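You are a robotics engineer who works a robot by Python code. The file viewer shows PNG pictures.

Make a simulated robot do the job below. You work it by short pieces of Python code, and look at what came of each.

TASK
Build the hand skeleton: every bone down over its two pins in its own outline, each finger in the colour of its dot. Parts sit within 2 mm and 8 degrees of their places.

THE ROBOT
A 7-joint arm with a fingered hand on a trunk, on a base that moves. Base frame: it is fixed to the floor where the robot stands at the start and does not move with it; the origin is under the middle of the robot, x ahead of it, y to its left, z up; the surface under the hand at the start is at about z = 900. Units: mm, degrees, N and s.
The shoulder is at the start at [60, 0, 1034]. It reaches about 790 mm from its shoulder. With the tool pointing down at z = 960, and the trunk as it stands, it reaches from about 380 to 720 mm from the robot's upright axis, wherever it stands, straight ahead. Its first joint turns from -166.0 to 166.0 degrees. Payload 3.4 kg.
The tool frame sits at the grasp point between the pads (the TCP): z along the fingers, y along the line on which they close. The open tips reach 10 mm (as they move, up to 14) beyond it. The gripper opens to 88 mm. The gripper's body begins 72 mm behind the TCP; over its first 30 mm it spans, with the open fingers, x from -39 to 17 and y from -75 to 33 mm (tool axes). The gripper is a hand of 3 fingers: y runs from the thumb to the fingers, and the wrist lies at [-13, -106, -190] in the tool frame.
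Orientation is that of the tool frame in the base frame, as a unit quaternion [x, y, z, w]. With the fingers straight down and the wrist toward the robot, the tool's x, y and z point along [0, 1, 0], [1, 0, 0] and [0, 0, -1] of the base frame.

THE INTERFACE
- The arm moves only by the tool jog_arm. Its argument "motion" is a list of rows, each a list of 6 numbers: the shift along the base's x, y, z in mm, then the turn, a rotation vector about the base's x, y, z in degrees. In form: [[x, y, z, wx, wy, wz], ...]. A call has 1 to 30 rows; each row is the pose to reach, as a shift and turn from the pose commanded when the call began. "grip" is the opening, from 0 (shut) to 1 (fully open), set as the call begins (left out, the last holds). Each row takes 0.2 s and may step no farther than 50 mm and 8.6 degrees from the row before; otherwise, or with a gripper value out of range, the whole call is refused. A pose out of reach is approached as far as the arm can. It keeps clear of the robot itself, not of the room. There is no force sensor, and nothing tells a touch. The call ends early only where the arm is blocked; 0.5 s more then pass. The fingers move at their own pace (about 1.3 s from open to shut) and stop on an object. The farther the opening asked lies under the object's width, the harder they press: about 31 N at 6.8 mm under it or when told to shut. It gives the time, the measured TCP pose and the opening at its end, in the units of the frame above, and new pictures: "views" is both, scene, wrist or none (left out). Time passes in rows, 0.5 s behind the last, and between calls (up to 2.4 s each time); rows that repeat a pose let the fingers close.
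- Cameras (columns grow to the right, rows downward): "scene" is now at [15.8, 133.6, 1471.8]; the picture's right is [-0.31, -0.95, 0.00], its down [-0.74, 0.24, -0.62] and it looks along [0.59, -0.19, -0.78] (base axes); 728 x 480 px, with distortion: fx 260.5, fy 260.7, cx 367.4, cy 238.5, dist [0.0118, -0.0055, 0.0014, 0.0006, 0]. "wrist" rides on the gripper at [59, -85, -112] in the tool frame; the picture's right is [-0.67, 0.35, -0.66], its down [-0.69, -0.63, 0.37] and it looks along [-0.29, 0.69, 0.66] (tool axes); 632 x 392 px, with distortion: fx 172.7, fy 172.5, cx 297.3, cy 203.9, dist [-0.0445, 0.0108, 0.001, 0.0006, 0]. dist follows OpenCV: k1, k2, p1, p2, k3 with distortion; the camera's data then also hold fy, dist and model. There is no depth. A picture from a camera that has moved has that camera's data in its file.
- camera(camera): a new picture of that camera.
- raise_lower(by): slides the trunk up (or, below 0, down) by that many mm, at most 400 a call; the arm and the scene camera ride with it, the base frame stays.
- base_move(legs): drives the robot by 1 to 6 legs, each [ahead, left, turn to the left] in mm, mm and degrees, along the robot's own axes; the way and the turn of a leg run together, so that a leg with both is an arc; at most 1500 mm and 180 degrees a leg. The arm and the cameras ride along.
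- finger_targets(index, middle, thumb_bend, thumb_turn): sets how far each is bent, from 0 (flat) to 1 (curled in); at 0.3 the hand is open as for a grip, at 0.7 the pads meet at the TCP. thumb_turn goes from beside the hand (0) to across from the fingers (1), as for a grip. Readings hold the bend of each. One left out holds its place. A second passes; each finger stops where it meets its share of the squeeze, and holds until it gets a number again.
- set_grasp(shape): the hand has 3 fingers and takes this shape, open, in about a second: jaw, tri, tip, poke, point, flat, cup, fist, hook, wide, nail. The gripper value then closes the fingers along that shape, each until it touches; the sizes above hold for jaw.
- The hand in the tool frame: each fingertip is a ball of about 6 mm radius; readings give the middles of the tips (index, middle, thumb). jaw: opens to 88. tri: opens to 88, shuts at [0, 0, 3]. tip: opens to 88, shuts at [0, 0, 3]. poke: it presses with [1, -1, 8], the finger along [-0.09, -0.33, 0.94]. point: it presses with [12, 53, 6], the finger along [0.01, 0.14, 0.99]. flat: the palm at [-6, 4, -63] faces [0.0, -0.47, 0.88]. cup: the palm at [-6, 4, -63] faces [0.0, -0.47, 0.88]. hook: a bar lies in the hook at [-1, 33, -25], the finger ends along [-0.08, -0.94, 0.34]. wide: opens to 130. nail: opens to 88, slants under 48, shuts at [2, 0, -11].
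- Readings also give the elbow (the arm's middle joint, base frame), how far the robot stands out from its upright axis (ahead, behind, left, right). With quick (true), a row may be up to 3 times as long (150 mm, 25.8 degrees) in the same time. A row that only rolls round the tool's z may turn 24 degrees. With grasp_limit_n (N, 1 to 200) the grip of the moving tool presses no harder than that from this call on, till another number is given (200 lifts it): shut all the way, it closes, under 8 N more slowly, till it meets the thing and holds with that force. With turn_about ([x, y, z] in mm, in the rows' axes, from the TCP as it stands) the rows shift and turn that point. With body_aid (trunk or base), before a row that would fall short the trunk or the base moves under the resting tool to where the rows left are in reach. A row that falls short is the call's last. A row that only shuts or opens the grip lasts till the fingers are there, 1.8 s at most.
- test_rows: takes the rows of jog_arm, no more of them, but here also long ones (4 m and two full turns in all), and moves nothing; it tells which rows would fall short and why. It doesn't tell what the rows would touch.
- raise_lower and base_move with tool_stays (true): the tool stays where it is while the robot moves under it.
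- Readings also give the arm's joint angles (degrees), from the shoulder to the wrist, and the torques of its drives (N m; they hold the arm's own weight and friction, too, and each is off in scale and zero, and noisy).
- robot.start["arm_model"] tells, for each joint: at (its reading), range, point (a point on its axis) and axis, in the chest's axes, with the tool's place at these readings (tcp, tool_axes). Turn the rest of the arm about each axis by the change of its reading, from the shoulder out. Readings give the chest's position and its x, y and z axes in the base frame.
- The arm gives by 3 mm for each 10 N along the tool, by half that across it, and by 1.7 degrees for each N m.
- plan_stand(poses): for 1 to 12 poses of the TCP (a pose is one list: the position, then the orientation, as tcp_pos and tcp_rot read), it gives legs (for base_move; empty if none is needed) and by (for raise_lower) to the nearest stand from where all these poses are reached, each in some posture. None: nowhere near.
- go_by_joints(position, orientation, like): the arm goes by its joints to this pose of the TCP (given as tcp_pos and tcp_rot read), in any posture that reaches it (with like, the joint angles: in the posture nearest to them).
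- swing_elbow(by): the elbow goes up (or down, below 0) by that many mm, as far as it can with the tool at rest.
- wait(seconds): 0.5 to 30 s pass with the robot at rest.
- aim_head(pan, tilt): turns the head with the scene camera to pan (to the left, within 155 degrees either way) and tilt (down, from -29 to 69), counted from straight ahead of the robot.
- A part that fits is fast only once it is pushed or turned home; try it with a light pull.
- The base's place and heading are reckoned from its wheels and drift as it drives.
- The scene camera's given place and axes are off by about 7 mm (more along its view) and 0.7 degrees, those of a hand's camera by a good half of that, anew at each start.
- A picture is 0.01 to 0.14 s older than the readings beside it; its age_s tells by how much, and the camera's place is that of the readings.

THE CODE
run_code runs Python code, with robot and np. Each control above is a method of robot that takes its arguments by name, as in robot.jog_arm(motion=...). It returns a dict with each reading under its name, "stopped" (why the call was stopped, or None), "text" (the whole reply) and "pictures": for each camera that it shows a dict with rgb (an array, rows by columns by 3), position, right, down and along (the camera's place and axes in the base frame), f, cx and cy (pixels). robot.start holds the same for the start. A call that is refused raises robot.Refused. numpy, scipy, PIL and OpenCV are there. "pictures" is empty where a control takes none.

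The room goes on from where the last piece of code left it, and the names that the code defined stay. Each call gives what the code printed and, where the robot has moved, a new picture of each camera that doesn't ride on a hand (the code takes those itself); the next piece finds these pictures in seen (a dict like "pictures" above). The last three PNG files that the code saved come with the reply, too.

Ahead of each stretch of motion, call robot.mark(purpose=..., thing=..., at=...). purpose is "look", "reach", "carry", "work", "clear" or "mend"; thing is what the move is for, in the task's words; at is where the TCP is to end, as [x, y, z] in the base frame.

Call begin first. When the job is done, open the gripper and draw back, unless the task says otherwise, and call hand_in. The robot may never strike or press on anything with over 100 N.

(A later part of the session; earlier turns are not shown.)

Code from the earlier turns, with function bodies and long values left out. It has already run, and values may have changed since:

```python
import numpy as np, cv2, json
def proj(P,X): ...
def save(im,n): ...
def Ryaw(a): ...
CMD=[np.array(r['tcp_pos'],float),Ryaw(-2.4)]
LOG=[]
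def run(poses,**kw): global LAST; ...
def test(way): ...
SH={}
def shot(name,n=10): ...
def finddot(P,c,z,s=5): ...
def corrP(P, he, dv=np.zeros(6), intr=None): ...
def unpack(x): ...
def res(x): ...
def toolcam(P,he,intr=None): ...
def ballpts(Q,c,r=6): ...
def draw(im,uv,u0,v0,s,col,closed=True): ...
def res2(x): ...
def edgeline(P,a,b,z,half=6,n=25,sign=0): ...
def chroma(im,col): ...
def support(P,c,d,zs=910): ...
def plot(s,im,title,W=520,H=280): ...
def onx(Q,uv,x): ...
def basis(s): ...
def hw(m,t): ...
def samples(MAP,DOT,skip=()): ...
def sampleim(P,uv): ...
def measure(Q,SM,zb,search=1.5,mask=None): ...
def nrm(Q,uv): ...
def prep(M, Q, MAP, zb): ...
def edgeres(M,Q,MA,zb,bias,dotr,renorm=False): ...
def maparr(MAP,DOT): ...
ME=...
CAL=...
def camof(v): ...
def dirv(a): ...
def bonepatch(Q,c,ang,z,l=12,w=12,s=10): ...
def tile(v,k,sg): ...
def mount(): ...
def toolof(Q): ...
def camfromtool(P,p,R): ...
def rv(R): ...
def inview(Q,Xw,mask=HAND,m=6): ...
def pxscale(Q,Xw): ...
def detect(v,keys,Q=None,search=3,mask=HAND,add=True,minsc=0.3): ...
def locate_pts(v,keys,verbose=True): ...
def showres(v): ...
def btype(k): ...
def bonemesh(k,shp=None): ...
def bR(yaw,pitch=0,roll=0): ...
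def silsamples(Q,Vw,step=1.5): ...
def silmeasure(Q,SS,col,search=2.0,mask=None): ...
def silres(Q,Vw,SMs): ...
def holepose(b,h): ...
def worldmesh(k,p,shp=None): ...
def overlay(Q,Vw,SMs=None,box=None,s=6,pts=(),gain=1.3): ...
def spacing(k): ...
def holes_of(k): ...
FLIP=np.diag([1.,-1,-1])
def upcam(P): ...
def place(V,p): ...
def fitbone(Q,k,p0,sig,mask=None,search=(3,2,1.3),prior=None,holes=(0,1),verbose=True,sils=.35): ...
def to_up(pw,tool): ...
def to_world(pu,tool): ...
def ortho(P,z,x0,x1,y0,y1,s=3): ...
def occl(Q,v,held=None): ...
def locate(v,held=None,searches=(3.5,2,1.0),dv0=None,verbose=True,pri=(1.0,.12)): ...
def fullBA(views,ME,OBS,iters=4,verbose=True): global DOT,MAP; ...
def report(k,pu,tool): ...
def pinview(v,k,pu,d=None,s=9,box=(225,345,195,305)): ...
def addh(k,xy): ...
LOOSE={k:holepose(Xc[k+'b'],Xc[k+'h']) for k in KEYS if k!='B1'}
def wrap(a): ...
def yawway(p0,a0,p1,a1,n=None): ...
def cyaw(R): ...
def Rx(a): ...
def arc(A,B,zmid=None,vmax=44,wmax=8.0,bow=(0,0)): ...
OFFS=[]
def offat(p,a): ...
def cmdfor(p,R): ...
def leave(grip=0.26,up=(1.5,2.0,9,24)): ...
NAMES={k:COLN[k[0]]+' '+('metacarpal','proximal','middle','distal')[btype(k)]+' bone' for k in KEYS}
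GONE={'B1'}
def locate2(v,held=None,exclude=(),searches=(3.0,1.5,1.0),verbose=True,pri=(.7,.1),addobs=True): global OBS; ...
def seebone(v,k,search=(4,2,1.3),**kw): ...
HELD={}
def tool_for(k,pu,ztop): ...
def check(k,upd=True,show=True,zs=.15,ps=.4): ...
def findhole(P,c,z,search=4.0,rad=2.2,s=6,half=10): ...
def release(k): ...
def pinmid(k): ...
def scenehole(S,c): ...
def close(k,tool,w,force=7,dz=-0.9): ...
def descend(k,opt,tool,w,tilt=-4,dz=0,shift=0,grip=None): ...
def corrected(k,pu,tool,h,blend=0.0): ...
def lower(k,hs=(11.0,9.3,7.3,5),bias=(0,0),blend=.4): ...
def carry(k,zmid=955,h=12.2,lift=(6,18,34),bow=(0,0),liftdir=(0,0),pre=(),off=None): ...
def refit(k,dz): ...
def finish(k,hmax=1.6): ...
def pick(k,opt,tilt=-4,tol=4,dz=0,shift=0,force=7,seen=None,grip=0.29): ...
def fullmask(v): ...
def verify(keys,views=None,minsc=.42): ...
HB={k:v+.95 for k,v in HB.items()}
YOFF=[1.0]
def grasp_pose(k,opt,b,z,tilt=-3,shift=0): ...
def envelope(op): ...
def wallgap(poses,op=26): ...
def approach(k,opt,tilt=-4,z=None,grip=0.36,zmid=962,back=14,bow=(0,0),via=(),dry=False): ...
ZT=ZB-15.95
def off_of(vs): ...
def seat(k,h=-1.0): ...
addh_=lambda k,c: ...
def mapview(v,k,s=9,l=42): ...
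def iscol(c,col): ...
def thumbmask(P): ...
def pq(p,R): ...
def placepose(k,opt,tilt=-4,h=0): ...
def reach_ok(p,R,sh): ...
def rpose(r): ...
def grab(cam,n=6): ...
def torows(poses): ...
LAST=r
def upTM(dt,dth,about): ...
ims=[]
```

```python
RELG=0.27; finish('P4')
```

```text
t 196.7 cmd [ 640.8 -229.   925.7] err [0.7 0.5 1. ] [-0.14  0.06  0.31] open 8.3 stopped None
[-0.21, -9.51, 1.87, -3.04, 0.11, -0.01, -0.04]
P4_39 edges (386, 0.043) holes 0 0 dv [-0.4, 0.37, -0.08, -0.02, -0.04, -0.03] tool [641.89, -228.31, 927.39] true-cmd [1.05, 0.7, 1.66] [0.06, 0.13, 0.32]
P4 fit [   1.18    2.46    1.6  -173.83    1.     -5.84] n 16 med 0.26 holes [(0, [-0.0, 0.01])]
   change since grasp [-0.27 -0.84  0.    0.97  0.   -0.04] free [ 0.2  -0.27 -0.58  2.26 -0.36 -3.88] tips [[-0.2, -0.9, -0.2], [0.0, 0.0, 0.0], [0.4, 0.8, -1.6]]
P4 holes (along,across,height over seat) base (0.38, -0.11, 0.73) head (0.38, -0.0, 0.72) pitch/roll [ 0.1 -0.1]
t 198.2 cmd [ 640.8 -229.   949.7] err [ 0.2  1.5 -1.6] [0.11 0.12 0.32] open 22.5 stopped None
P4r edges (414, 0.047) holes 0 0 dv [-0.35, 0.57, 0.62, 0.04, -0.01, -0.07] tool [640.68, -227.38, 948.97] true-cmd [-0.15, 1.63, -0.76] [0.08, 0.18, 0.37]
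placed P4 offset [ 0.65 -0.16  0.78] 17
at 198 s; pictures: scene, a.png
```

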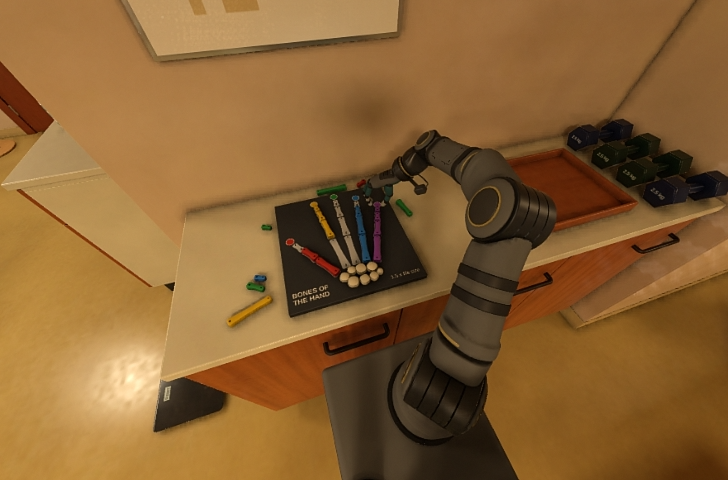

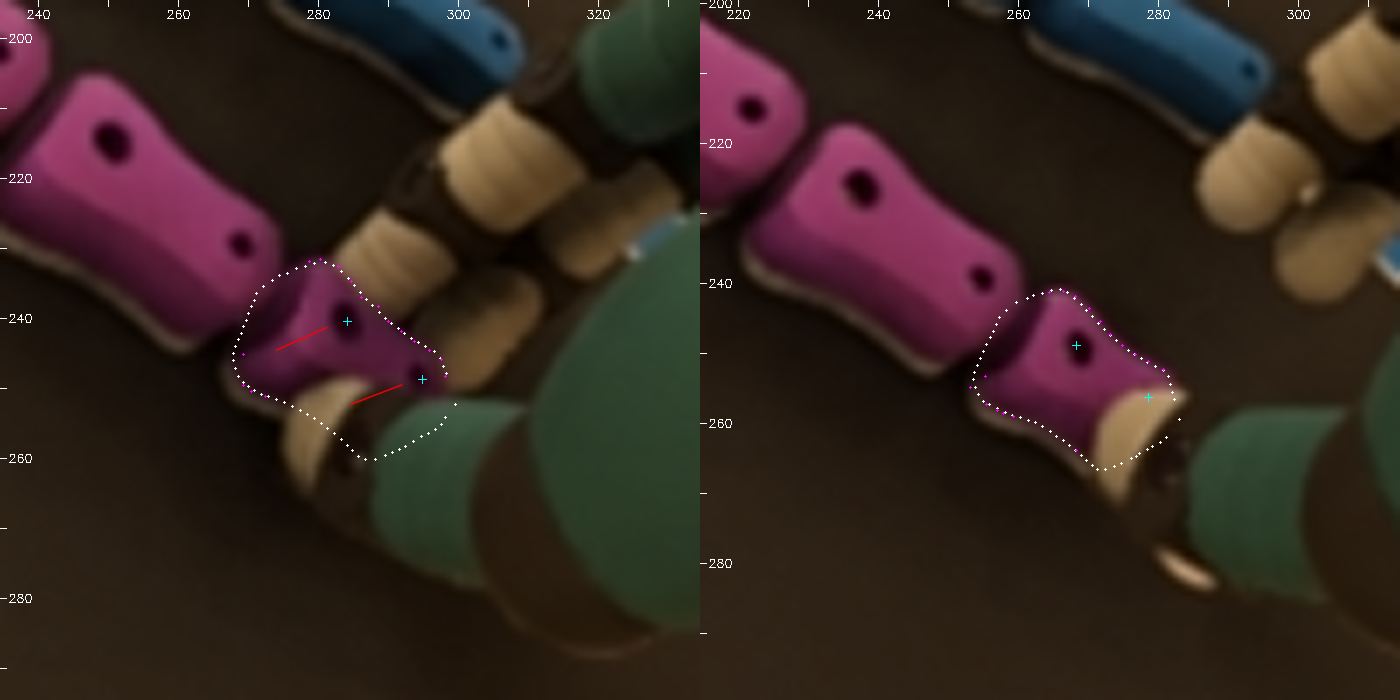

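```python
OFFS[:]=OFFS[-4:]; OFFB=np.array([1.0,0.6,0.07]); OFFC=np.array([1.0,0.6,0.29])
def gaps(p,R,op):
    n=np.array([1,-.052,0]); n/=np.linalg.norm(n)
    return np.array([837.2*n[0]-(p+R@np.array(c))@n-r for c,r in envelope(op)]).round(1)
for k in('R3','G1'):
  for yo,tl in((-3,-4),(-3,-5),(-3.5,-6),(-2,-7)):
    YOFF[0]=yo; print(k,yo,tl,gaps(*grasp_pose(k,'L',LOOSE[k],ZT+10.5,tl),25))
S=grab('scene',12)
ims=[]
for v in('mv1','P4r'):
    Q=camof(v); u=proj(Q,np.r_[LOOSE['R3'][:2],910]); print(v,u)
    x,y=int(u[0]),int(u[1]); ims.append(cv2.resize(np.clip(SH[v]['rgb'][y-25:y+25,x-25:x+25]*1.4,0,255).astype(np.uint8),None,fx=10,fy=10,interpolation=cv2.INTER_CUBIC))
ims.append(cv2.resize(np.clip(S['rgb'][160:210,335:385]*1.4,0,255).astype(np.uint8),None,fx=10,fy=10,interpolation=cv2.INTER_CUBIC))
save(np.hstack(ims),'a.png')
```

```text
R3 -3 -4 [ 22.9  16.7  16.8   9.7  13.9   4.6  21.7  10.2 120.4  94.8  50.4  26.5  28.4   1.6   3.5]
R3 -3 -5 [ 22.9  16.7  17.    9.9  14.4   5.1  22.8  11.3 122.1  97.6  52.4  27.7  30.    2.8   5.1]
R3 -3.5 -6 [ 23.3  17.1  17.6  10.5  15.4   6.1  24.4  12.8 124.2 100.8  54.8  29.3  32.1   4.4   7.2]
R3 -2 -7 [ 22.   15.8  16.4   9.3  14.6   5.3  24.1  12.6 124.5 102.3  55.4  29.1  32.4   4.2   7.5]
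G1 -3 -4 [ 17.9  17.7  10.6  10.3   6.1   5.8  13.9  13.5 102.6 111.8  61.7  15.3  17.4  14.5  16.6]
G1 -3 -5 [ 17.8  17.6  10.7  10.5   6.7   6.4  15.1  14.8 104.5 114.9  63.9  16.6  19.2  15.8  18.4]
G1 -3.5 -6 [ 18.3  18.1  11.4  11.2   7.8   7.6  16.8  16.5 106.9 118.5  66.6  18.4  21.5  17.6  20.8]
G1 -2 -7 [ 16.8  16.6  10.1   9.9   7.    6.7  16.6  16.2 107.2 120.1  67.2  18.2  21.9  17.4  21.1]
mv1 [343.70882909 277.11763277]
P4r [346.07919538 271.43762304]
at 198 s; pictures: a.png
```

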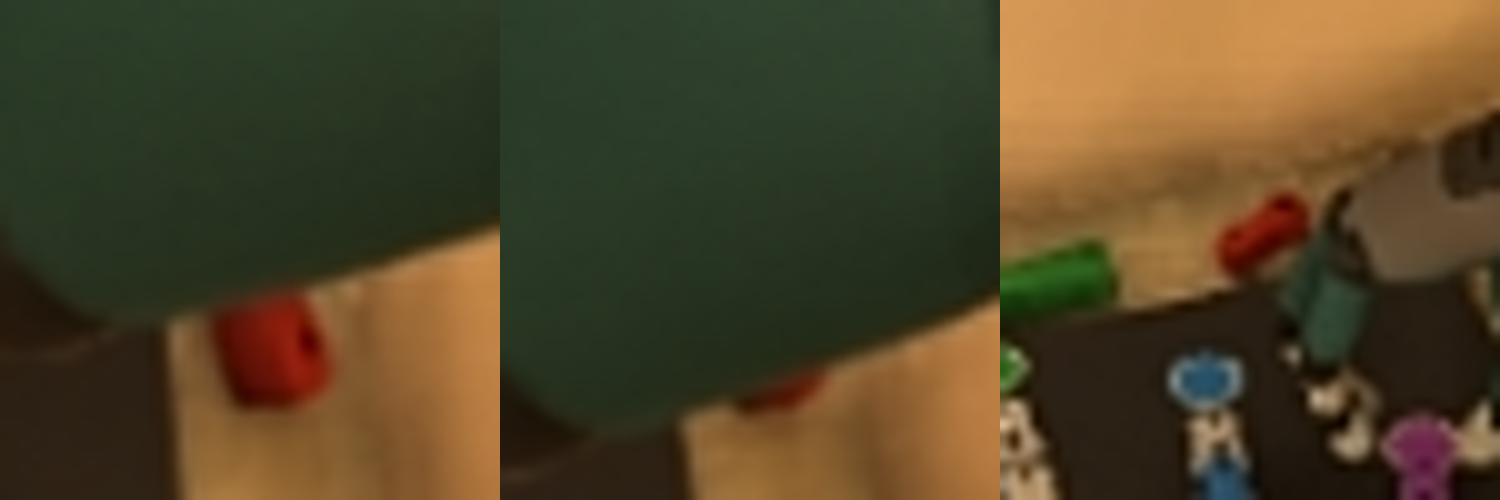

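```python
P=SH['P4r']; Q=upcam(P); print(P['read']['fingertips'],P['read']['opening'])
im=cv2.resize(np.clip(P['rgb'][190:310,255:395]*1.6,0,255).astype(np.uint8),None,fx=8,fy=8,interpolation=cv2.INTER_CUBIC).copy()
def tp(X): u=proj(Q,FLIP@np.array(X,float)); return (int((u[0]-255+.5)*8),int((u[1]-190+.5)*8))
for y in range(-60,-9,10):
    pts=np.array([tp((0,y,z)) for z in range(-70,11,5)]); cv2.polylines(im,[pts],False,(255,255,0),1); cv2.putText(im,'y%d'%y,tuple(pts[-1]+[-40,10]),0,.5,(255,255,0),1)
for z in range(-70,11,10):
    pts=np.array([tp((0,y,z)) for y in range(-60,-9,5)]); cv2.polylines(im,[pts],False,(0,255,255),1); cv2.putText(im,'z%d'%z,tuple(pts[-1]+[0,-6]),0,.5,(0,255,255),1)
for t in P['read']['fingertips']: cv2.circle(im,tp(t),4,(255,0,0),-1)
save(im,'a.png')
```

```text
[[4.2, 17.8, 4.1], [-8.7, 18.3, 3.4], [-0.3, -19.3, 3.3]] 22.5
at 198 s; pictures: a.png
```

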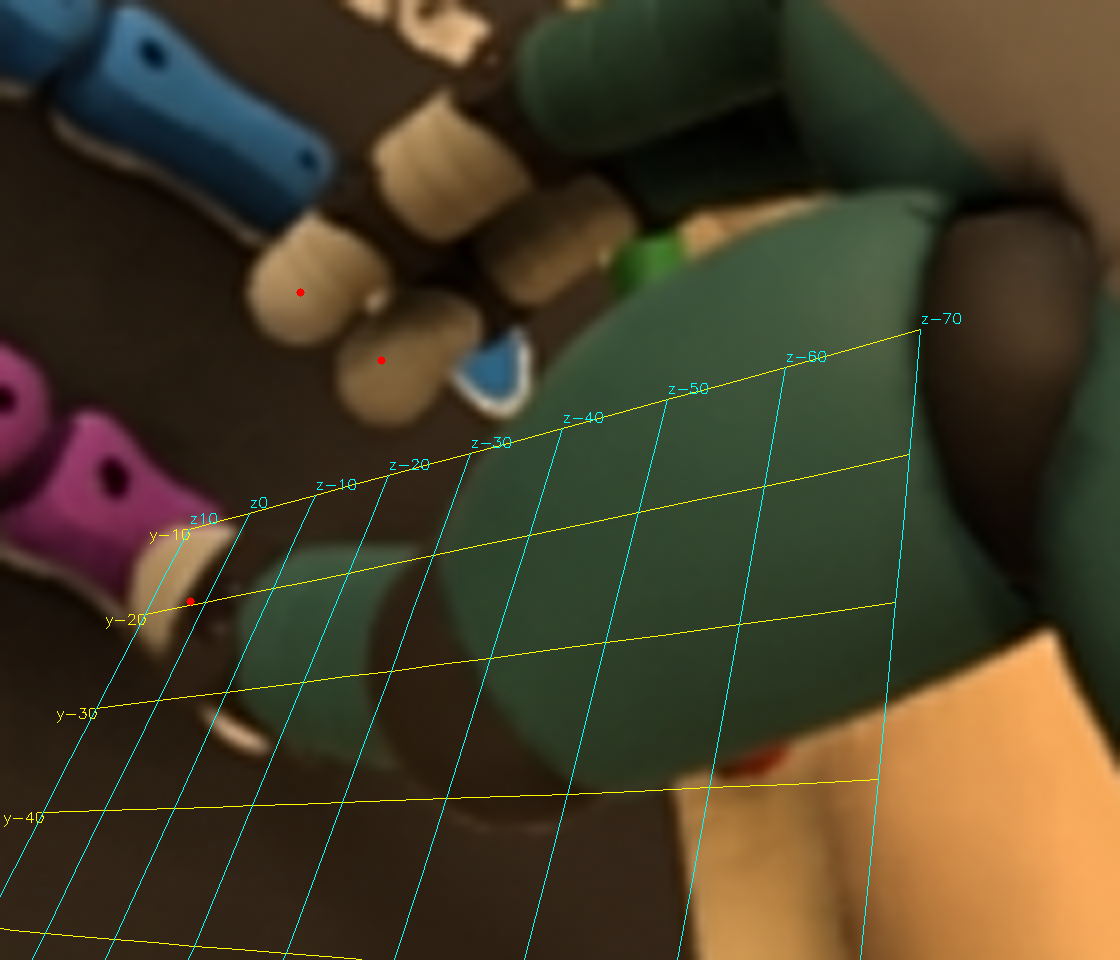

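```python
YOFF[0]=-3.0
approach('R3','L',tilt=-5,grip=0.30,zmid=955); shot('R3a'); seen_=seebone('R3a','R3',search=(5,3,1.5,1.3))
save(overlay(camof('R3a'),place(bonemesh('R3'),seen_[1]),seen_[2],(235,335,195,295),8,place(holes_of('R3'),seen_[1])),'a.png')
save(cv2.resize(SH['R3a']['rgb'],None,fx=2,fy=2,interpolation=cv2.INTER_CUBIC),'b.png')
```

```text
rows 6 wall gap [15.6 13. ]
t 199.8 cmd [ 767.5 -233.3  942.8] err [3.1 0.7 1.1] [0.35 0.23 0.25] open 25.9 stopped None
R3a edges (263, 0.059) holes 0 0 dv [-0.15, -0.03, -0.45, -0.06, 0.01, -0.04] tool [770.0, -232.03, 943.32] true-cmd [2.45, 1.3, 0.52] [0.29, 0.25, 0.33]
R3 fit [ 787.24 -230.47  912.04  114.1    -0.      0.  ] n 40 med 0.14 holes [(0, [-0.02, 0.04]), (1, [-0.08, 0.0])]
   moved [ 1.74 -1.37  0.7 ]
at 200 s; pictures: scene, a.png, b.png
```

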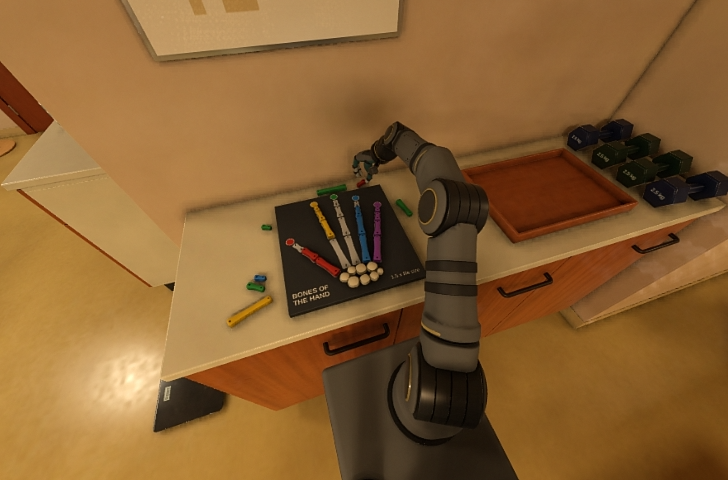

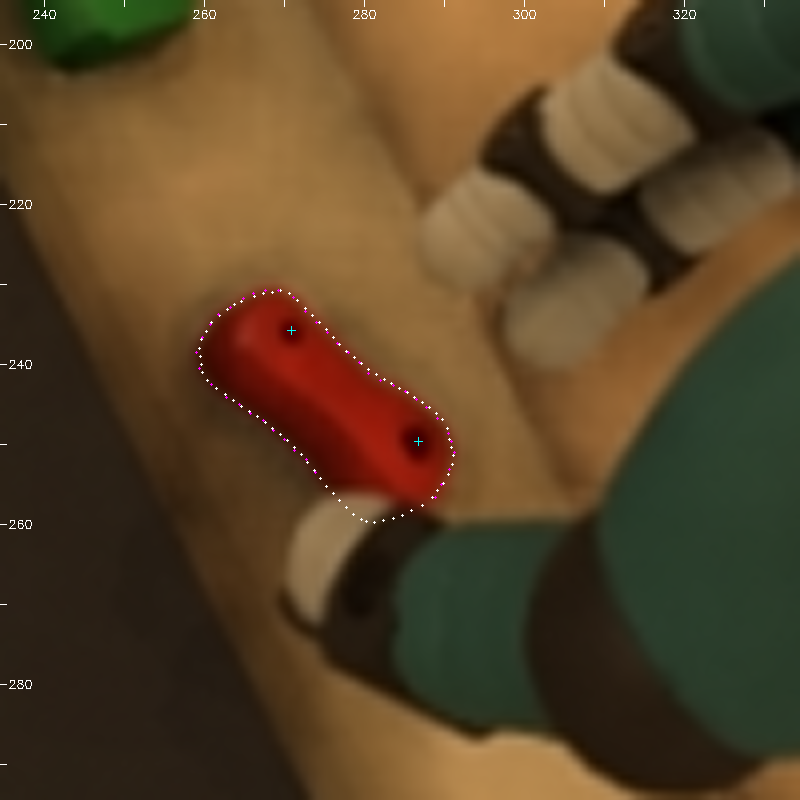

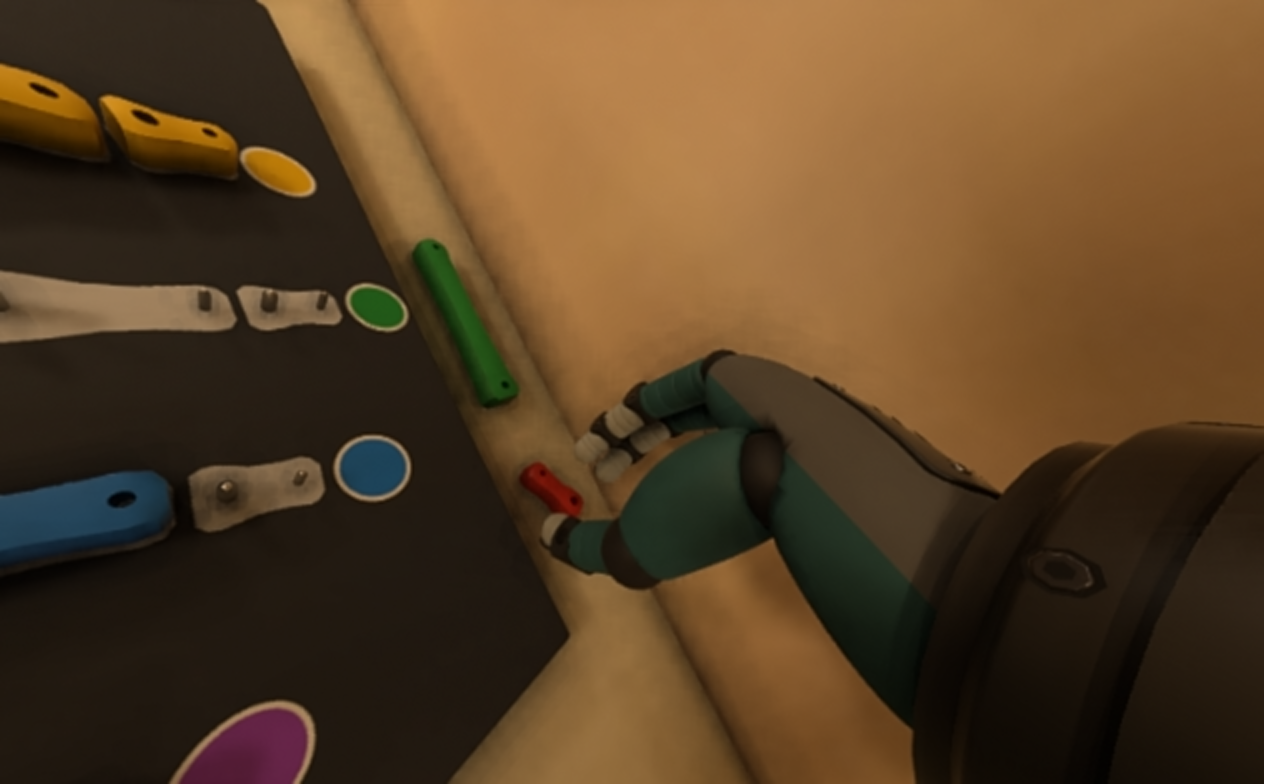

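```python
Q=camof('R3a'); im=cv2.resize(np.clip(SH['R3a']['rgb'][90:340,170:380]*1.5,0,255).astype(np.uint8),None,fx=4,fy=4,interpolation=cv2.INTER_CUBIC).copy()
tp=lambda X:tuple(((proj(Q,np.array(X,float))-[170,90]+.5)*4).astype(int).tolist())
for y in range(-290,-60,6):
    cv2.circle(im,tp((837.2+.052*y,y,ZT)),1,(0,255,255),-1); cv2.circle(im,tp((763+.055*y,y,CAL['zb'])),1,(255,255,0),-1)
save(im,'a.png')
w=seen_[1]
for yo,tl in((-3,-5),(-4,-5),(-4,-6)):
    YOFF[0]=yo; p,R=grasp_pose('R3','L',w,ZT+10.5,tl); th=p+R@[0,-23,-5.5]; print(yo,tl,gaps(p,R,23),'thumb-board',round(th[0]-7.5-(763+.055*th[1]),1))
g=fitbone(Q,'G1',np.r_[LOOSE['G1'][:2],ZT+HB[0],LOOSE['G1'][3],0,0],[5,5,.05,5,.05,.05],thumbmask(SH['R3a']))[0]
```

```text
-3 -5 [ 22.2  15.8  16.1   8.8  13.3   3.8  21.3   9.4 120.5  95.   50.1  26.2  28.5   0.7   3. ] thumb-board 4.4
-4 -5 [ 23.1  16.7  17.    9.7  14.2   4.7  22.1  10.3 121.3  95.9  51.   27.1  29.4   1.6   3.9] thumb-board 3.5
-4 -6 [ 23.   16.7  17.2   9.9  14.8   5.2  23.2  11.4 123.   98.7  52.9  28.3  31.    2.8   5.6] thumb-board 3.4
G1 fit [ 790.12 -129.44  913.33   86.94    0.03    0.  ] n 124 med 0.1 holes [(0, [0.01, 0.31]), (1, [-0.08, -0.07])]
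at 200 s; pictures: a.png
```

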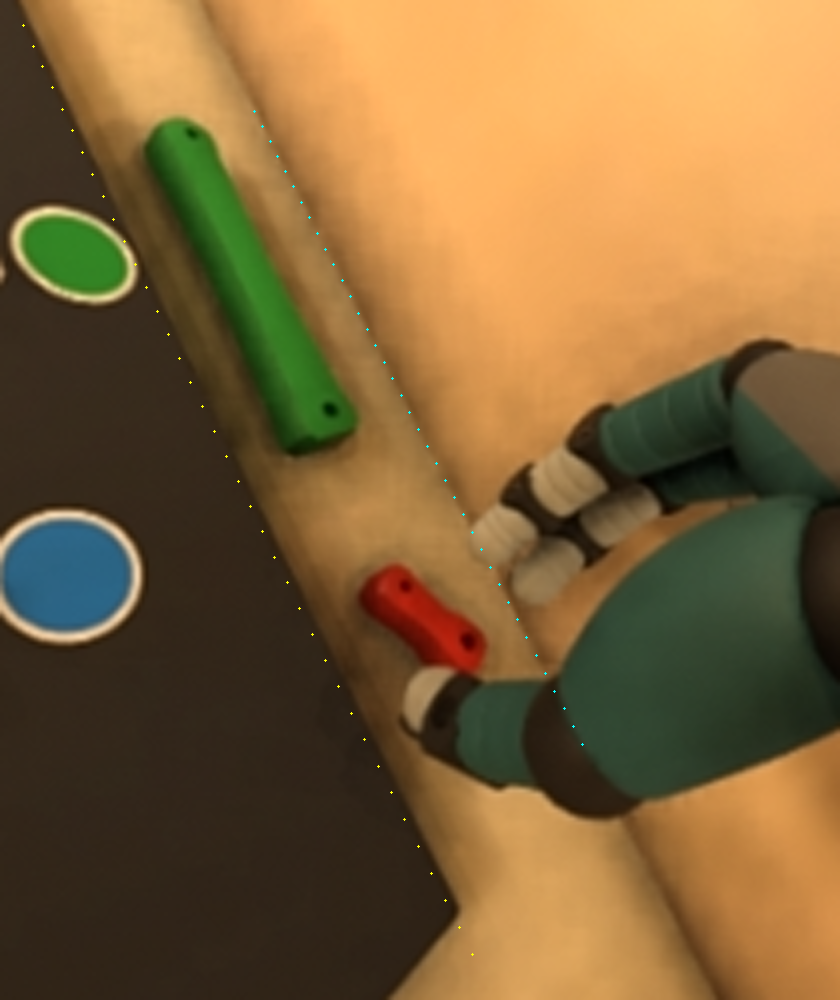

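```python
LOOSE['G1']=g[:4].copy(); OFFC=np.array([2.0,0.9,0.3]); YOFF[0]=-3.0; print(LAST['fingertips'])
pick('R3','L',tilt=-5.5,dz=-1.2,force=6,seen=seen_,grip=None)
```

```text
[[4.7, 19.0, 4.2], [-9.6, 19.7, 2.1], [0.2, -20.2, 3.3]]
t 201.1 cmd [ 780.9 -229.6  910.1] err [0.7 1.7 2. ] [0.12 0.25 0.19] open 25.9 stopped None
[[4.7, 19.0, 4.2], [-9.6, 19.7, 2.1], [0.1, -19.0, 2.0]] [-0.47, -10.95, 0.67, -4.25, 0.0, 0.0, 0.01]
R3b edges (223, 0.066) holes 0 0 dv [0.21, 0.65, 0.69, -0.09, 0.04, -0.1] tool [781.96, -227.51, 912.21] true-cmd [1.01, 2.12, 2.15] [0.02, 0.21, 0.18]
R3 fit [ 787.11 -230.36  912.04  113.89    0.      0.  ] n 34 med 0.12 holes []
   moved [-0.13  0.11 -0.21]
   in hand before closing [-4.7  -3.51 -0.52 -0.08 -0.26  5.43]
t 202.3 cmd [ 780.9 -229.6  908.1] err [-0.4  1.7  4.9] [0.02 0.31 0.34] open 1.8 stopped None
[[4.8, 4.5, 4.3], [-9.1, 6.9, 3.7], [-0.7, -15.3, 4.2]] [-0.86, -8.1, 0.62, -2.71, -0.08, -0.15, -0.08]
R3c edges (225, 0.067) holes 0 0 dv [0.21, 0.34, -0.19, -0.15, 0.0, -0.15] tool [780.55, -228.23, 912.84] true-cmd [-0.4, 1.4, 4.78] [-0.1, 0.35, 0.14]
R3 fit [-6.49  3.55 -1.29  3.68 -0.32  5.25] n 15 med 0.25 holes [(1, [-0.02, -0.06])]
R3 fit [-6.16  3.94 -0.84  4.08 -1.5   3.99] n 15 med 0.24 holes [(1, [-0.02, -0.02])]
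   tip heights over the counter [8.9 9.7 7.2]
at 202 s; pictures: scene, a.png
```

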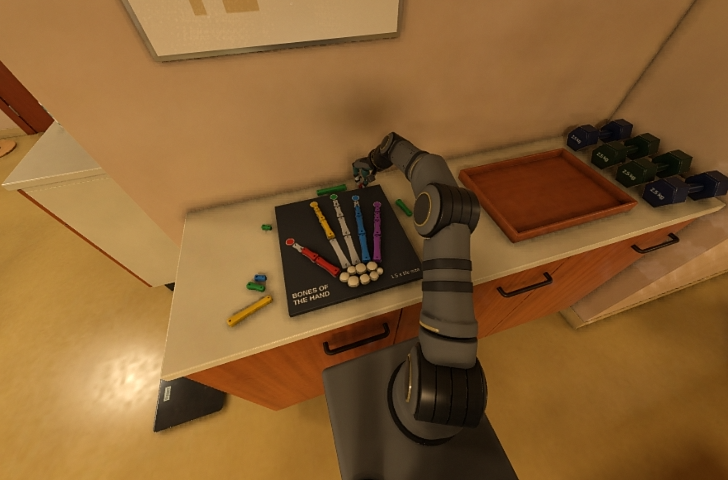

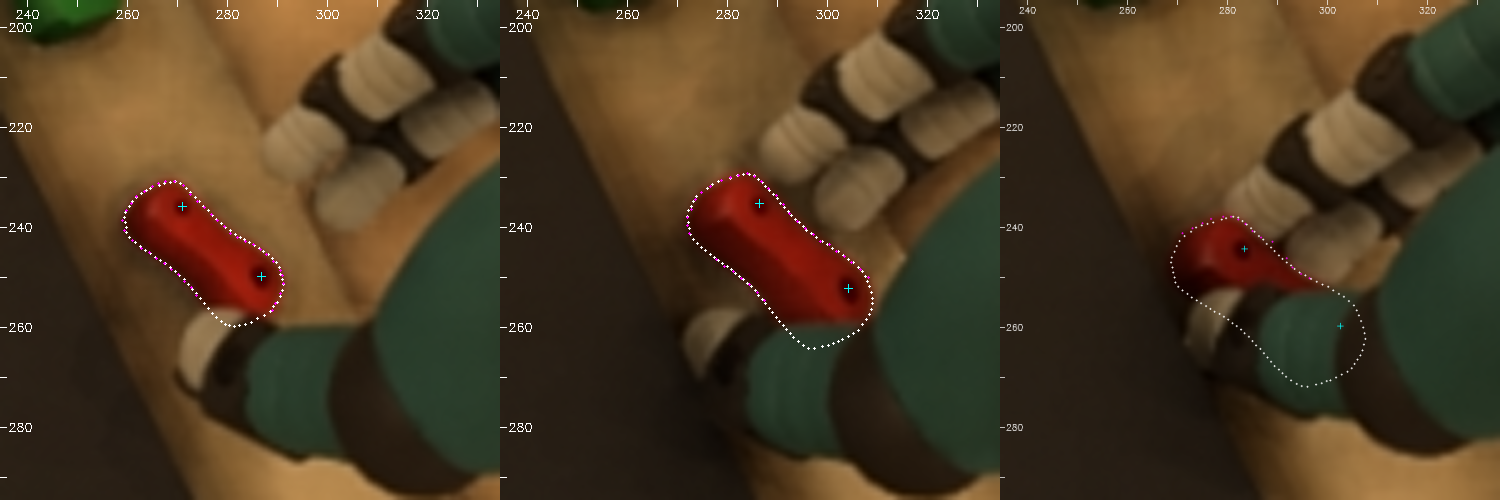

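```python
for i in (-3,-2,-1): print(LOG[i][2]['bend'],LOG[i][2]['joint torques'],LOG[i][2]['tcp_pos'],LOG[i][2]['fingertips'])
shot('R3x',24); CAL['dv']['R3x']=CAL['dv']['R3c']; ims=[]
for v in('R3b','R3x'):
    P=SH[v]; Q=camof(v); g_=np.clip(P['rgb'][215:305,250:330]/255*1.6,0,1)**.6*255
    im=cv2.resize(g_.astype(np.uint8),None,fx=9,fy=9,interpolation=cv2.INTER_CUBIC).copy()
    tp=lambda X:tuple(((proj(Q,np.array(X,float))-[250,215]+.5)*9).astype(int).tolist())
    for y in range(-290,-160,5): cv2.circle(im,tp((765+.055*y,y,CAL['zb'])),1,(255,255,0),-1)
    U=upcam(P)
    for t in P['read']['fingertips']: cv2.circle(im,tuple(((proj(U,FLIP@np.array(t))-[250,215]+.5)*9).astype(int).tolist()),3,(0,255,255),-1)
    ims.append(im)
save(np.hstack(ims),'a.png')
S=grab('scene',16); save(cv2.resize(np.clip(S['rgb'][140:205,330:400]*1.4,0,255).astype(np.uint8),None,fx=11,fy=11,interpolation=cv2.INTER_CUBIC),'b.png')
```

```text
[0.58, 0.58, 0.58, 1.0] [-0.34, -13.42, 1.36, -5.17, 0.29, -0.31, 0.05] [769.5, -234.3, 943.9] [[4.7, 19.0, 4.2], [-9.6, 19.7, 2.1], [0.2, -20.2, 3.3]]
[0.58, 0.58, 0.58, 1.0] [-0.47, -10.95, 0.67, -4.25, 0.0, 0.0, 0.01] [780.5, -229.6, 912.1] [[4.7, 19.0, 4.2], [-9.6, 19.7, 2.1], [0.1, -19.0, 2.0]]
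[0.68, 0.68, 0.67, 1.0] [-0.86, -8.1, 0.62, -2.71, -0.08, -0.15, -0.08] [779.4, -229.6, 913.0] [[4.8, 4.5, 4.3], [-9.1, 6.9, 3.7], [-0.7, -15.3, 4.2]]
at 202 s; pictures: a.png, b.png
```

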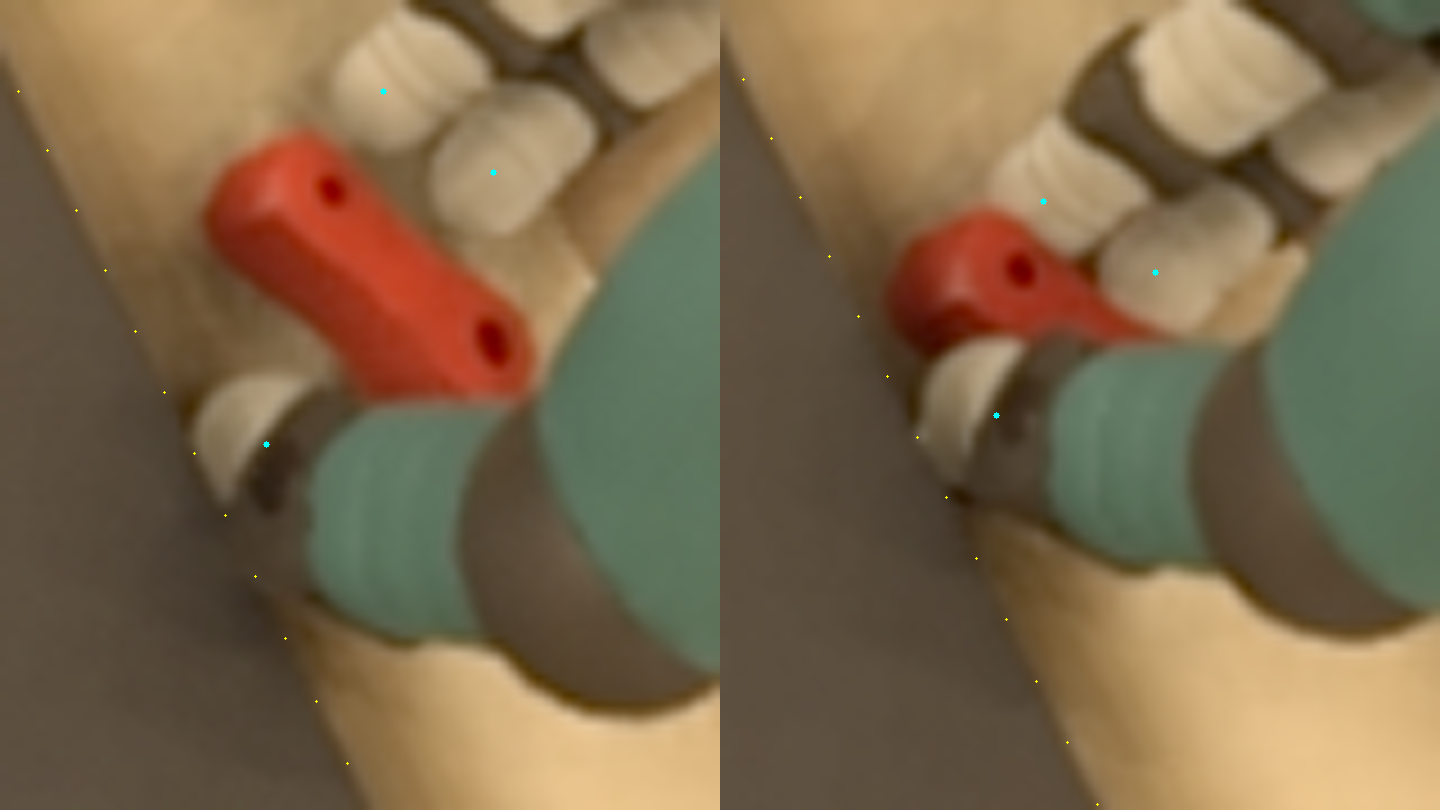

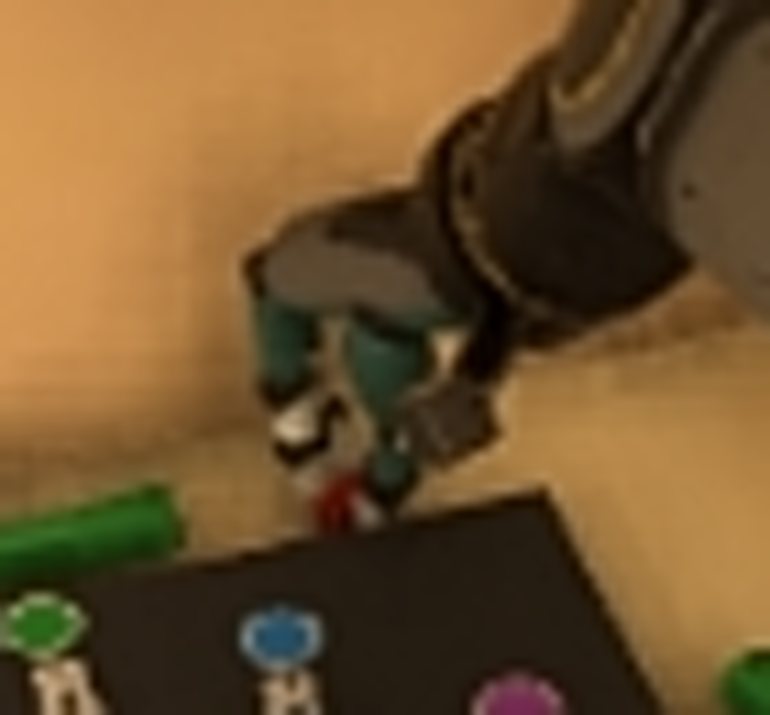

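```python
for v in SH:
    if len(v)==3 and v[2] in 'bc' and v[0] in 'RYGBP' and 'read' in SH[v] and v in CAL['dv']:
        P=SH[v]; p,R=toolof(camof(v)); r=P['read']; t=np.array(r['fingertips'])
        print(v,'z',round(p[2]-ZT,1),'cmd',round(P['cmd'][0][2]-ZT,1),'tilt',round(np.degrees(np.arcsin(R[2,1])),1),'tiph',((t@R.T+p)[:,2]-ZT).round(1),'y',t[:,1],'bend',r['bend'][:3],'op',r['opening'],'tq',r['joint torques'][1],r['joint torques'][3],'nE',len(ME[v]['sc']) if v in ME else 0)
p,R=toolof(camof('R3c')); print(gaps(p,R,10)); print(gaps(*toolof(camof('R3b')),26)); print(to_world(HELD['pu'],(p,R)).round(1))
```

```text
B3b z 11.1 cmd 10.9 tilt 3.4 tiph [7.6 8.1 7.6] y [ 18.1  17.5 -19.4] bend [0.59, 0.59, 0.59] op 22.8 tq -9.37 -3.98 nE 40
B3c z 10.7 cmd 11.2 tilt 3.4 tiph [7.9 8.6 8.9] y [  7.2   9.  -12. ] bend [0.67, 0.67, 0.65] op 7.5 tq -9.17 -4.54 nE 38
G3b z 12.2 cmd 11.5 tilt 2.9 tiph [ 8.1 10.7  9.2] y [ 18.8  18.4 -19. ] bend [0.58, 0.59, 0.58] op 24.4 tq -7.96 -3.95 nE 0
G3c z 12.4 cmd 11.8 tilt 2.9 tiph [8.5 9.9 9.8] y [  6.9   9.5 -12.4] bend [0.68, 0.67, 0.65] op 7.0 tq -7.23 -3.78 nE 0
Y2b z 12.3 cmd 12.5 tilt 4.0 tiph [10.2  9.3  8.7] y [ 19.3  19.1 -18.9] bend [0.58, 0.58, 0.58] op 26.1 tq -11.21 -4.51 nE 0
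Y2c z 10.6 cmd 10.5 tilt 4.0 tiph [8.3 8.6 8.1] y [ 10.4   9.7 -13.3] bend [0.67, 0.67, 0.63] op 11.7 tq -9.68 -4.07 nE 0
B2b z 11.3 cmd 11.1 tilt 3.9 tiph [9.4 9.5 8.3] y [ 18.8  18.9 -18.9] bend [0.59, 0.58, 0.58] op 26.7 tq 2.69 -4.6 nE 0
B2c z 11.0 cmd 10.0 tilt 4.0 tiph [7.4 7.1 6.7] y [ 10.    8.8 -15.1] bend [0.66, 0.67, 0.65] op 8.0 tq 2.16 -3.5 nE 0
P2b z 11.1 cmd 10.9 tilt 3.8 tiph [7.9 9.1 6.7] y [ 17.9  18.3 -19.1] bend [0.59, 0.59, 0.58] op 25.2 tq -8.68 -3.75 nE 59
P2c z 11.0 cmd 10.9 tilt 3.6 tiph [7.6 8.7 7.1] y [  7.8  10.1 -14.4] bend [0.67, 0.66, 0.66] op 7.3 tq -8.79 -3.66 nE 60
Y3b z 11.3 cmd 11.1 tilt 4.4 tiph [10.1  9.8  7.7] y [ 19.   19.4 -19.4] bend [0.58, 0.59, 0.59] op 25.6 tq 3.5 -3.76 nE 0
Y3c z 11.5 cmd 11.1 tilt 4.4 tiph [7.5 9.5 8. ] y [  9.9  10.1 -12.7] bend [0.66, 0.66, 0.66] op 8.0 tq 3.63 -3.75 nE 0
P3b z 12.0 cmd 11.2 tilt 5.5 tiph [10.7 10.8  7.4] y [ 18.9  19.  -18.5] bend [0.58, 0.58, 0.59] op 25.2 tq -12.54 -4.64 nE 51
P3c z 11.0 cmd 10.4 tilt 5.5 tiph [8.9 9.1 7. ] y [  9.8  11.4 -12.4] bend [0.67, 0.65, 0.66] op 9.5 tq -11.59 -4.64 nE 49
R1b z 11.9 cmd 11.0 tilt 3.7 tiph [9.9 9.7 7.9] y [ 19.4  17.6 -18.4] bend [0.58, 0.58, 0.59] op 24.3 tq -12.81 -4.81 nE 0
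R1c z 11.8 cmd 10.5 tilt 3.7 tiph [8.6 8.6 8.2] y [ 11.4  10.3 -13.1] bend [0.65, 0.65, 0.66] op 7.5 tq -12.92 -4.63 nE 0
Y4b z 11.3 cmd 11.0 tilt 4.0 tiph [8.9 9.8 8. ] y [ 18.5  18.3 -19.5] bend [0.59, 0.59, 0.58] op 25.0 tq -12.05 -4.18 nE 109
Y4c z 11.1 cmd 11.0 tilt 4.0 tiph [7.2 8.7 8.1] y [  6.6   9.5 -13.1] bend [0.67, 0.67, 0.64] op 6.8 tq -12.19 -4.5 nE 109
R2b z 12.2 cmd 10.9 tilt 3.9 tiph [ 9.2 10.1  7.8] y [ 19.7  18.9 -19.2] bend [0.58, 0.58, 0.6] op 23.7 tq -10.33 -4.98 nE 0
R2c z 10.7 cmd 9.4 tilt 4.0 tiph [7.  8.8 6.4] y [  9.8  12.2 -11.1] bend [0.66, 0.65, 0.67] op 7.4 tq -9.52 -4.52 nE 0
P1b z 11.5 cmd 11.0 tilt 4.4 tiph [10.8 10.2  8. ] y [ 19.1  18.6 -19.2] bend [0.58, 0.58, 0.57] op 26.9 tq -12.77 -4.51 nE 0
P1c z 11.5 cmd 11.0 tilt 4.3 tiph [7.8 8.  7.3] y [ 10.   10.4 -14. ] bend [0.66, 0.66, 0.64] op 9.5 tq -11.97 -4.8 nE 0
P4b z 11.4 cmd 9.8 tilt 4.4 tiph [9.2 8.7 6. ] y [ 18.6  18.3 -18.7] bend [0.57, 0.58, 0.59] op 23.4 tq -12.73 -5.14 nE 0
P4c z 10.0 cmd 8.1 tilt 4.4 tiph [7.4 7.9 6.1] y [  7.6   9.2 -12.9] bend [0.69, 0.68, 0.64] op 10.0 tq -12.05 -4.27 nE 0
R3b z 12.1 cmd 10.0 tilt 5.4 tiph [ 9.7 11.9  8.3] y [ 19.   19.7 -19. ] bend [0.58, 0.58, 0.58] op 25.9 tq -10.95 -4.25 nE 223
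R3c z 12.7 cmd 8.0 tilt 5.3 tiph [8.9 9.7 7.2] y [  4.5   6.9 -15.3] bend [0.68, 0.68, 0.67] op 1.8 tq -8.1 -2.71 nE 225
[ 30.5  24.1  23.3  16.1  19.    9.5  24.2  12.5 123.7  99.   53.6  29.2  31.7   3.8   6.4]
[ 22.   15.7  16.3   9.1  14.1   4.6  23.   11.2 122.6  98.   52.5  28.   30.6   2.6   5.2]
[ 780.1 -235.6  911.3  117.6    0.3    0. ]
at 202 s; pictures: none, as the robot has not moved
```

```python
off=np.array([1.6,1.3,0.6]); A=(np.array([780.8,-228.2,913.2])-off,CMD[1]); B=(np.array([786.5,-231.0,913.2])-off,Ryaw(3)@Rx(-5))
rows=[A]+arc(A,B); print([np.round(wallgap([(p+off,R)],10),1).tolist() for p,R in rows], test(rows)[:24])
robot.mark(purpose='mend',thing=NAMES['R3']+': turn it along the wall to grip it deeper',at=[786,-231,913])
r=run(rows); print(r['fingertips'],r['joint torques'])
C=(B[0]+[-1.5,0,0],B[1]); r=run([B,C,C],grip=0.24); print(r['fingertips'],r['joint torques'])
GONE.discard('R3'); LOOSE['R3']=np.array([784.5,-237.5,ZT+HB[3],96.])
shot('R3d'); seen_=seebone('R3d','R3',search=(6,4,3,1.5,1.3))
save(overlay(camof('R3d'),place(bonemesh('R3'),seen_[1]),seen_[2],(235,335,195,295),8,place(holes_of('R3'),seen_[1])),'a.png')
```

```text
[[4.1, 13.0], [4.4, 13.0], [5.5, 13.0], [5.3, 5.0], [4.9, 5.0]] every row is in reach
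fi
t 203.7 cmd [ 784.9 -232.3  912.6] err [ 2.   0.7 -0.4] [ 0.1  -0.11  0.35] open 3.8 stopped None
[[4.8, 5.6, 4.1], [-8.5, 7.7, 2.2], [-0.8, -13.4, 3.0]] [-0.29, -13.34, 0.17, -5.24, 0.1, -0.44, 0.03]
t 205.4 cmd [ 783.4 -232.3  912.6] err [ 1.9  2.  -0.4] [ 0.03 -0.19  0.35] open 21.8 stopped None
[[5.1, 16.8, 2.0], [-8.2, 15.9, 3.1], [-0.3, -18.5, 1.6]] [-0.44, -14.33, 0.83, -6.6, 0.31, -0.92, 0.03]
R3d edges (133, 0.072) holes 0 0 dv [-0.71, 0.38, 0.22, -0.02, 0.03, -0.06] tool [784.72, -231.01, 912.31] true-cmd [1.32, 1.29, -0.29] [0.07, -0.2, 0.38]
code29:53: RuntimeWarning: Mean of empty slice.
  fg=pr[i-17:i-11].mean(0); bg=pr[i+13:i+19].mean(0); d=fg-bg
numpy/_core/_methods.py:136: RuntimeWarning: invalid value encountered in divide
  ret = um.true_divide(
R3 fit [ 783.54 -236.81  912.05   98.91   -0.     -0.  ] n 31 med 0.18 holes [(1, [-0.02, -0.08])]
   moved [-0.96  0.69  2.91]
at 205 s; pictures: scene, a.png
```

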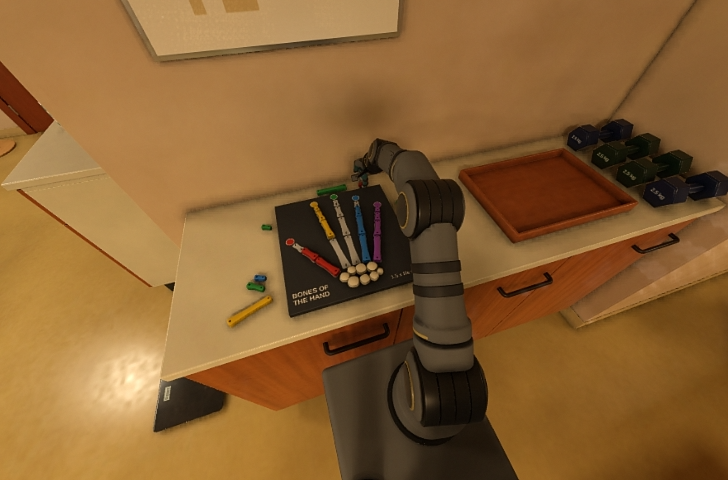

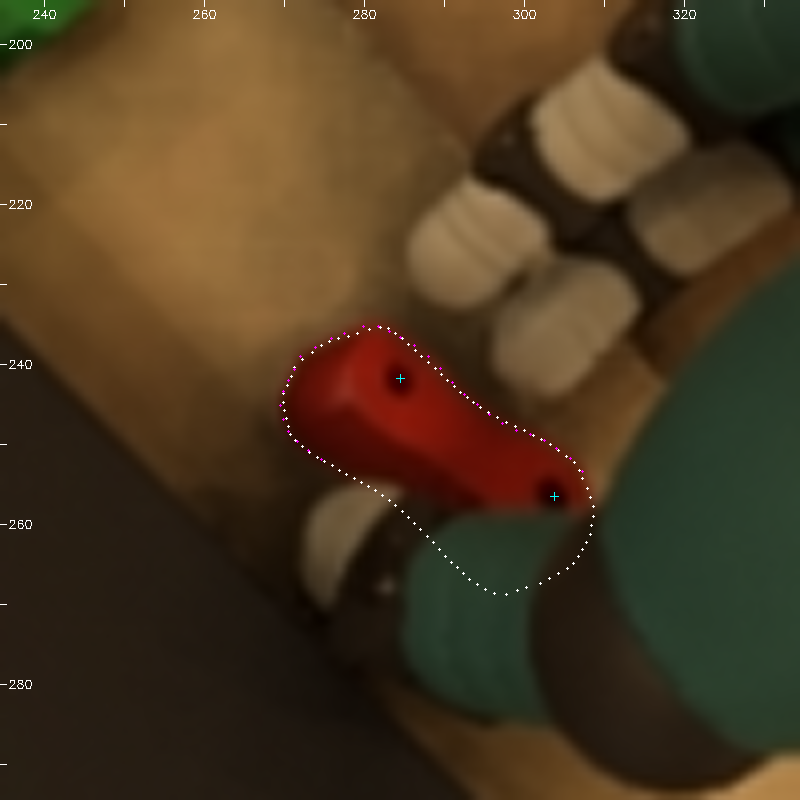

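```python
_env0=envelope
def envelope(op):
    E=_env0(op); return [((c[0],c[1]+4,c[2]),r) if i in(4,5) else ((c[0],c[1]+2,c[2]),r) if i in (2,3) else (c,r) for i,(c,r) in enumerate(E)]
LOOSE['R3']=seen_[1][:4].copy()
T=(np.array([780.4,-235.0,910.4]),Ryaw(4)@Rx(-2.6))
rows=[(np.array([781.4,-233.4,912.6]),CMD[1]),(np.array([780.6,-234.5,912.2]),Ryaw(3.5)@Rx(-4)),(T[0]+[0,0,.6],T[1]),T]
robot.mark(purpose='mend',thing=NAMES['R3']+': grip it deeper',at=[782,-233,911])
r=run(rows,grip=0.19); print(r['fingertips'],r['joint torques'])
shot('R3b2'); seen_=seebone('R3b2','R3',search=(3,1.5,1.3)); tool,w,d=seen_; print(to_up(w,tool).round(2),((np.array(r['fingertips'])@tool[1].T+tool[0])[:,2]-ZT).round(1),gaps(*tool,17))
save(overlay(camof('R3b2'),place(bonemesh('R3'),w),d,(235,335,195,295),8,place(holes_of('R3'),w)),'a.png')
```

```text
t 207.6 cmd [ 780.4 -235.   910.4] err [1.6 1.7 0.3] [-0.09 -0.16  0.23] open 16.2 stopped None
[[4.8, 15.4, 3.8], [-9.3, 14.0, 3.3], [-0.5, -13.8, 1.4]] [-0.53, -11.4, 0.24, -4.16, 0.09, 0.19, 0.03]
R3b2 edges (140, 0.065) holes 0 0 dv [0.42, 0.17, 0.33, -0.0, 0.04, -0.06] tool [782.16, -233.21, 910.73] true-cmd [1.76, 1.79, 0.33] [0.1, -0.26, 0.28]
R3 fit [ 784.14 -237.74  912.05   94.67   -0.      0.  ] n 34 med 0.18 holes []
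   moved [ 0.59 -0.93 -4.24]
[-4.66 -1.7   1.24  0.39  0.06  2.87] [7.6 8.  8.5] [ 22.5  20.7  12.3  10.3   4.6   1.9  13.8  10.6 106.3 105.6  57.1  15.9  17.4   8.8  10.3]
at 208 s; pictures: scene, a.png
```

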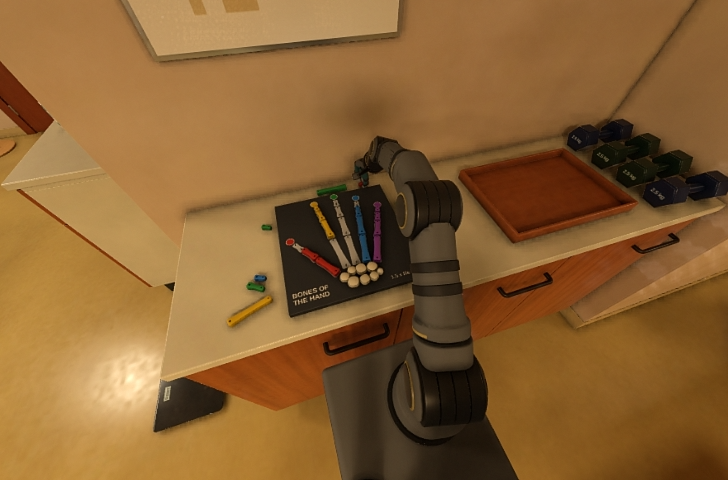

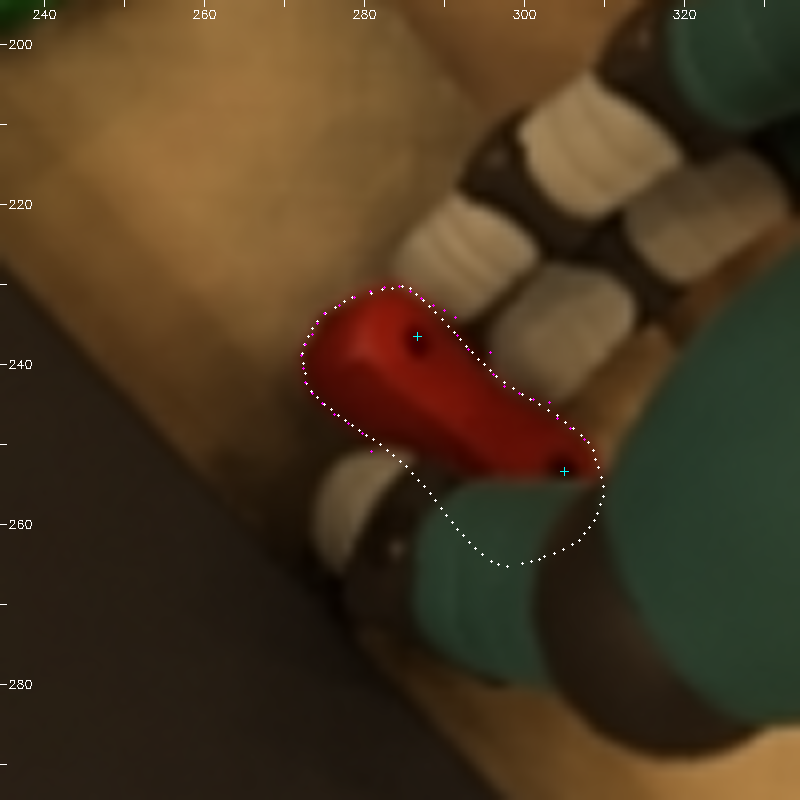

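```python
robot.mark(purpose='reach',thing=NAMES['R3'],at=[782,-233,911])
save(close('R3',tool,w,6,dz=-0.2),'a.png')
```

```text
t 208.8 cmd [ 780.4 -235.   910.2] err [ 2.5  1.  -0.1] [-0.01 -0.08  0.23] open 7.4 stopped None
[[4.9, 9.2, 4.0], [-8.7, 9.6, 3.5], [0.5, -12.6, 3.8]] [-0.15, -11.53, 0.2, -4.72, 0.14, -0.34, -0.02]
R3c edges (140, 0.064) holes 0 0 dv [-0.95, 0.45, 0.83, -0.01, 0.05, -0.05] tool [781.23, -233.7, 910.71] true-cmd [0.83, 1.3, 0.51] [0.14, -0.13, 0.29]
R3 fit [-5.    1.66  1.22 -1.64  0.11  2.74] n 26 med 0.12 holes []
R3 fit [-4.8   1.99  1.7  -1.81  0.27  2.97] n 25 med 0.11 holes []
   tip heights over the counter [7.1 7.6 6.2]
at 209 s; pictures: scene, a.png
```

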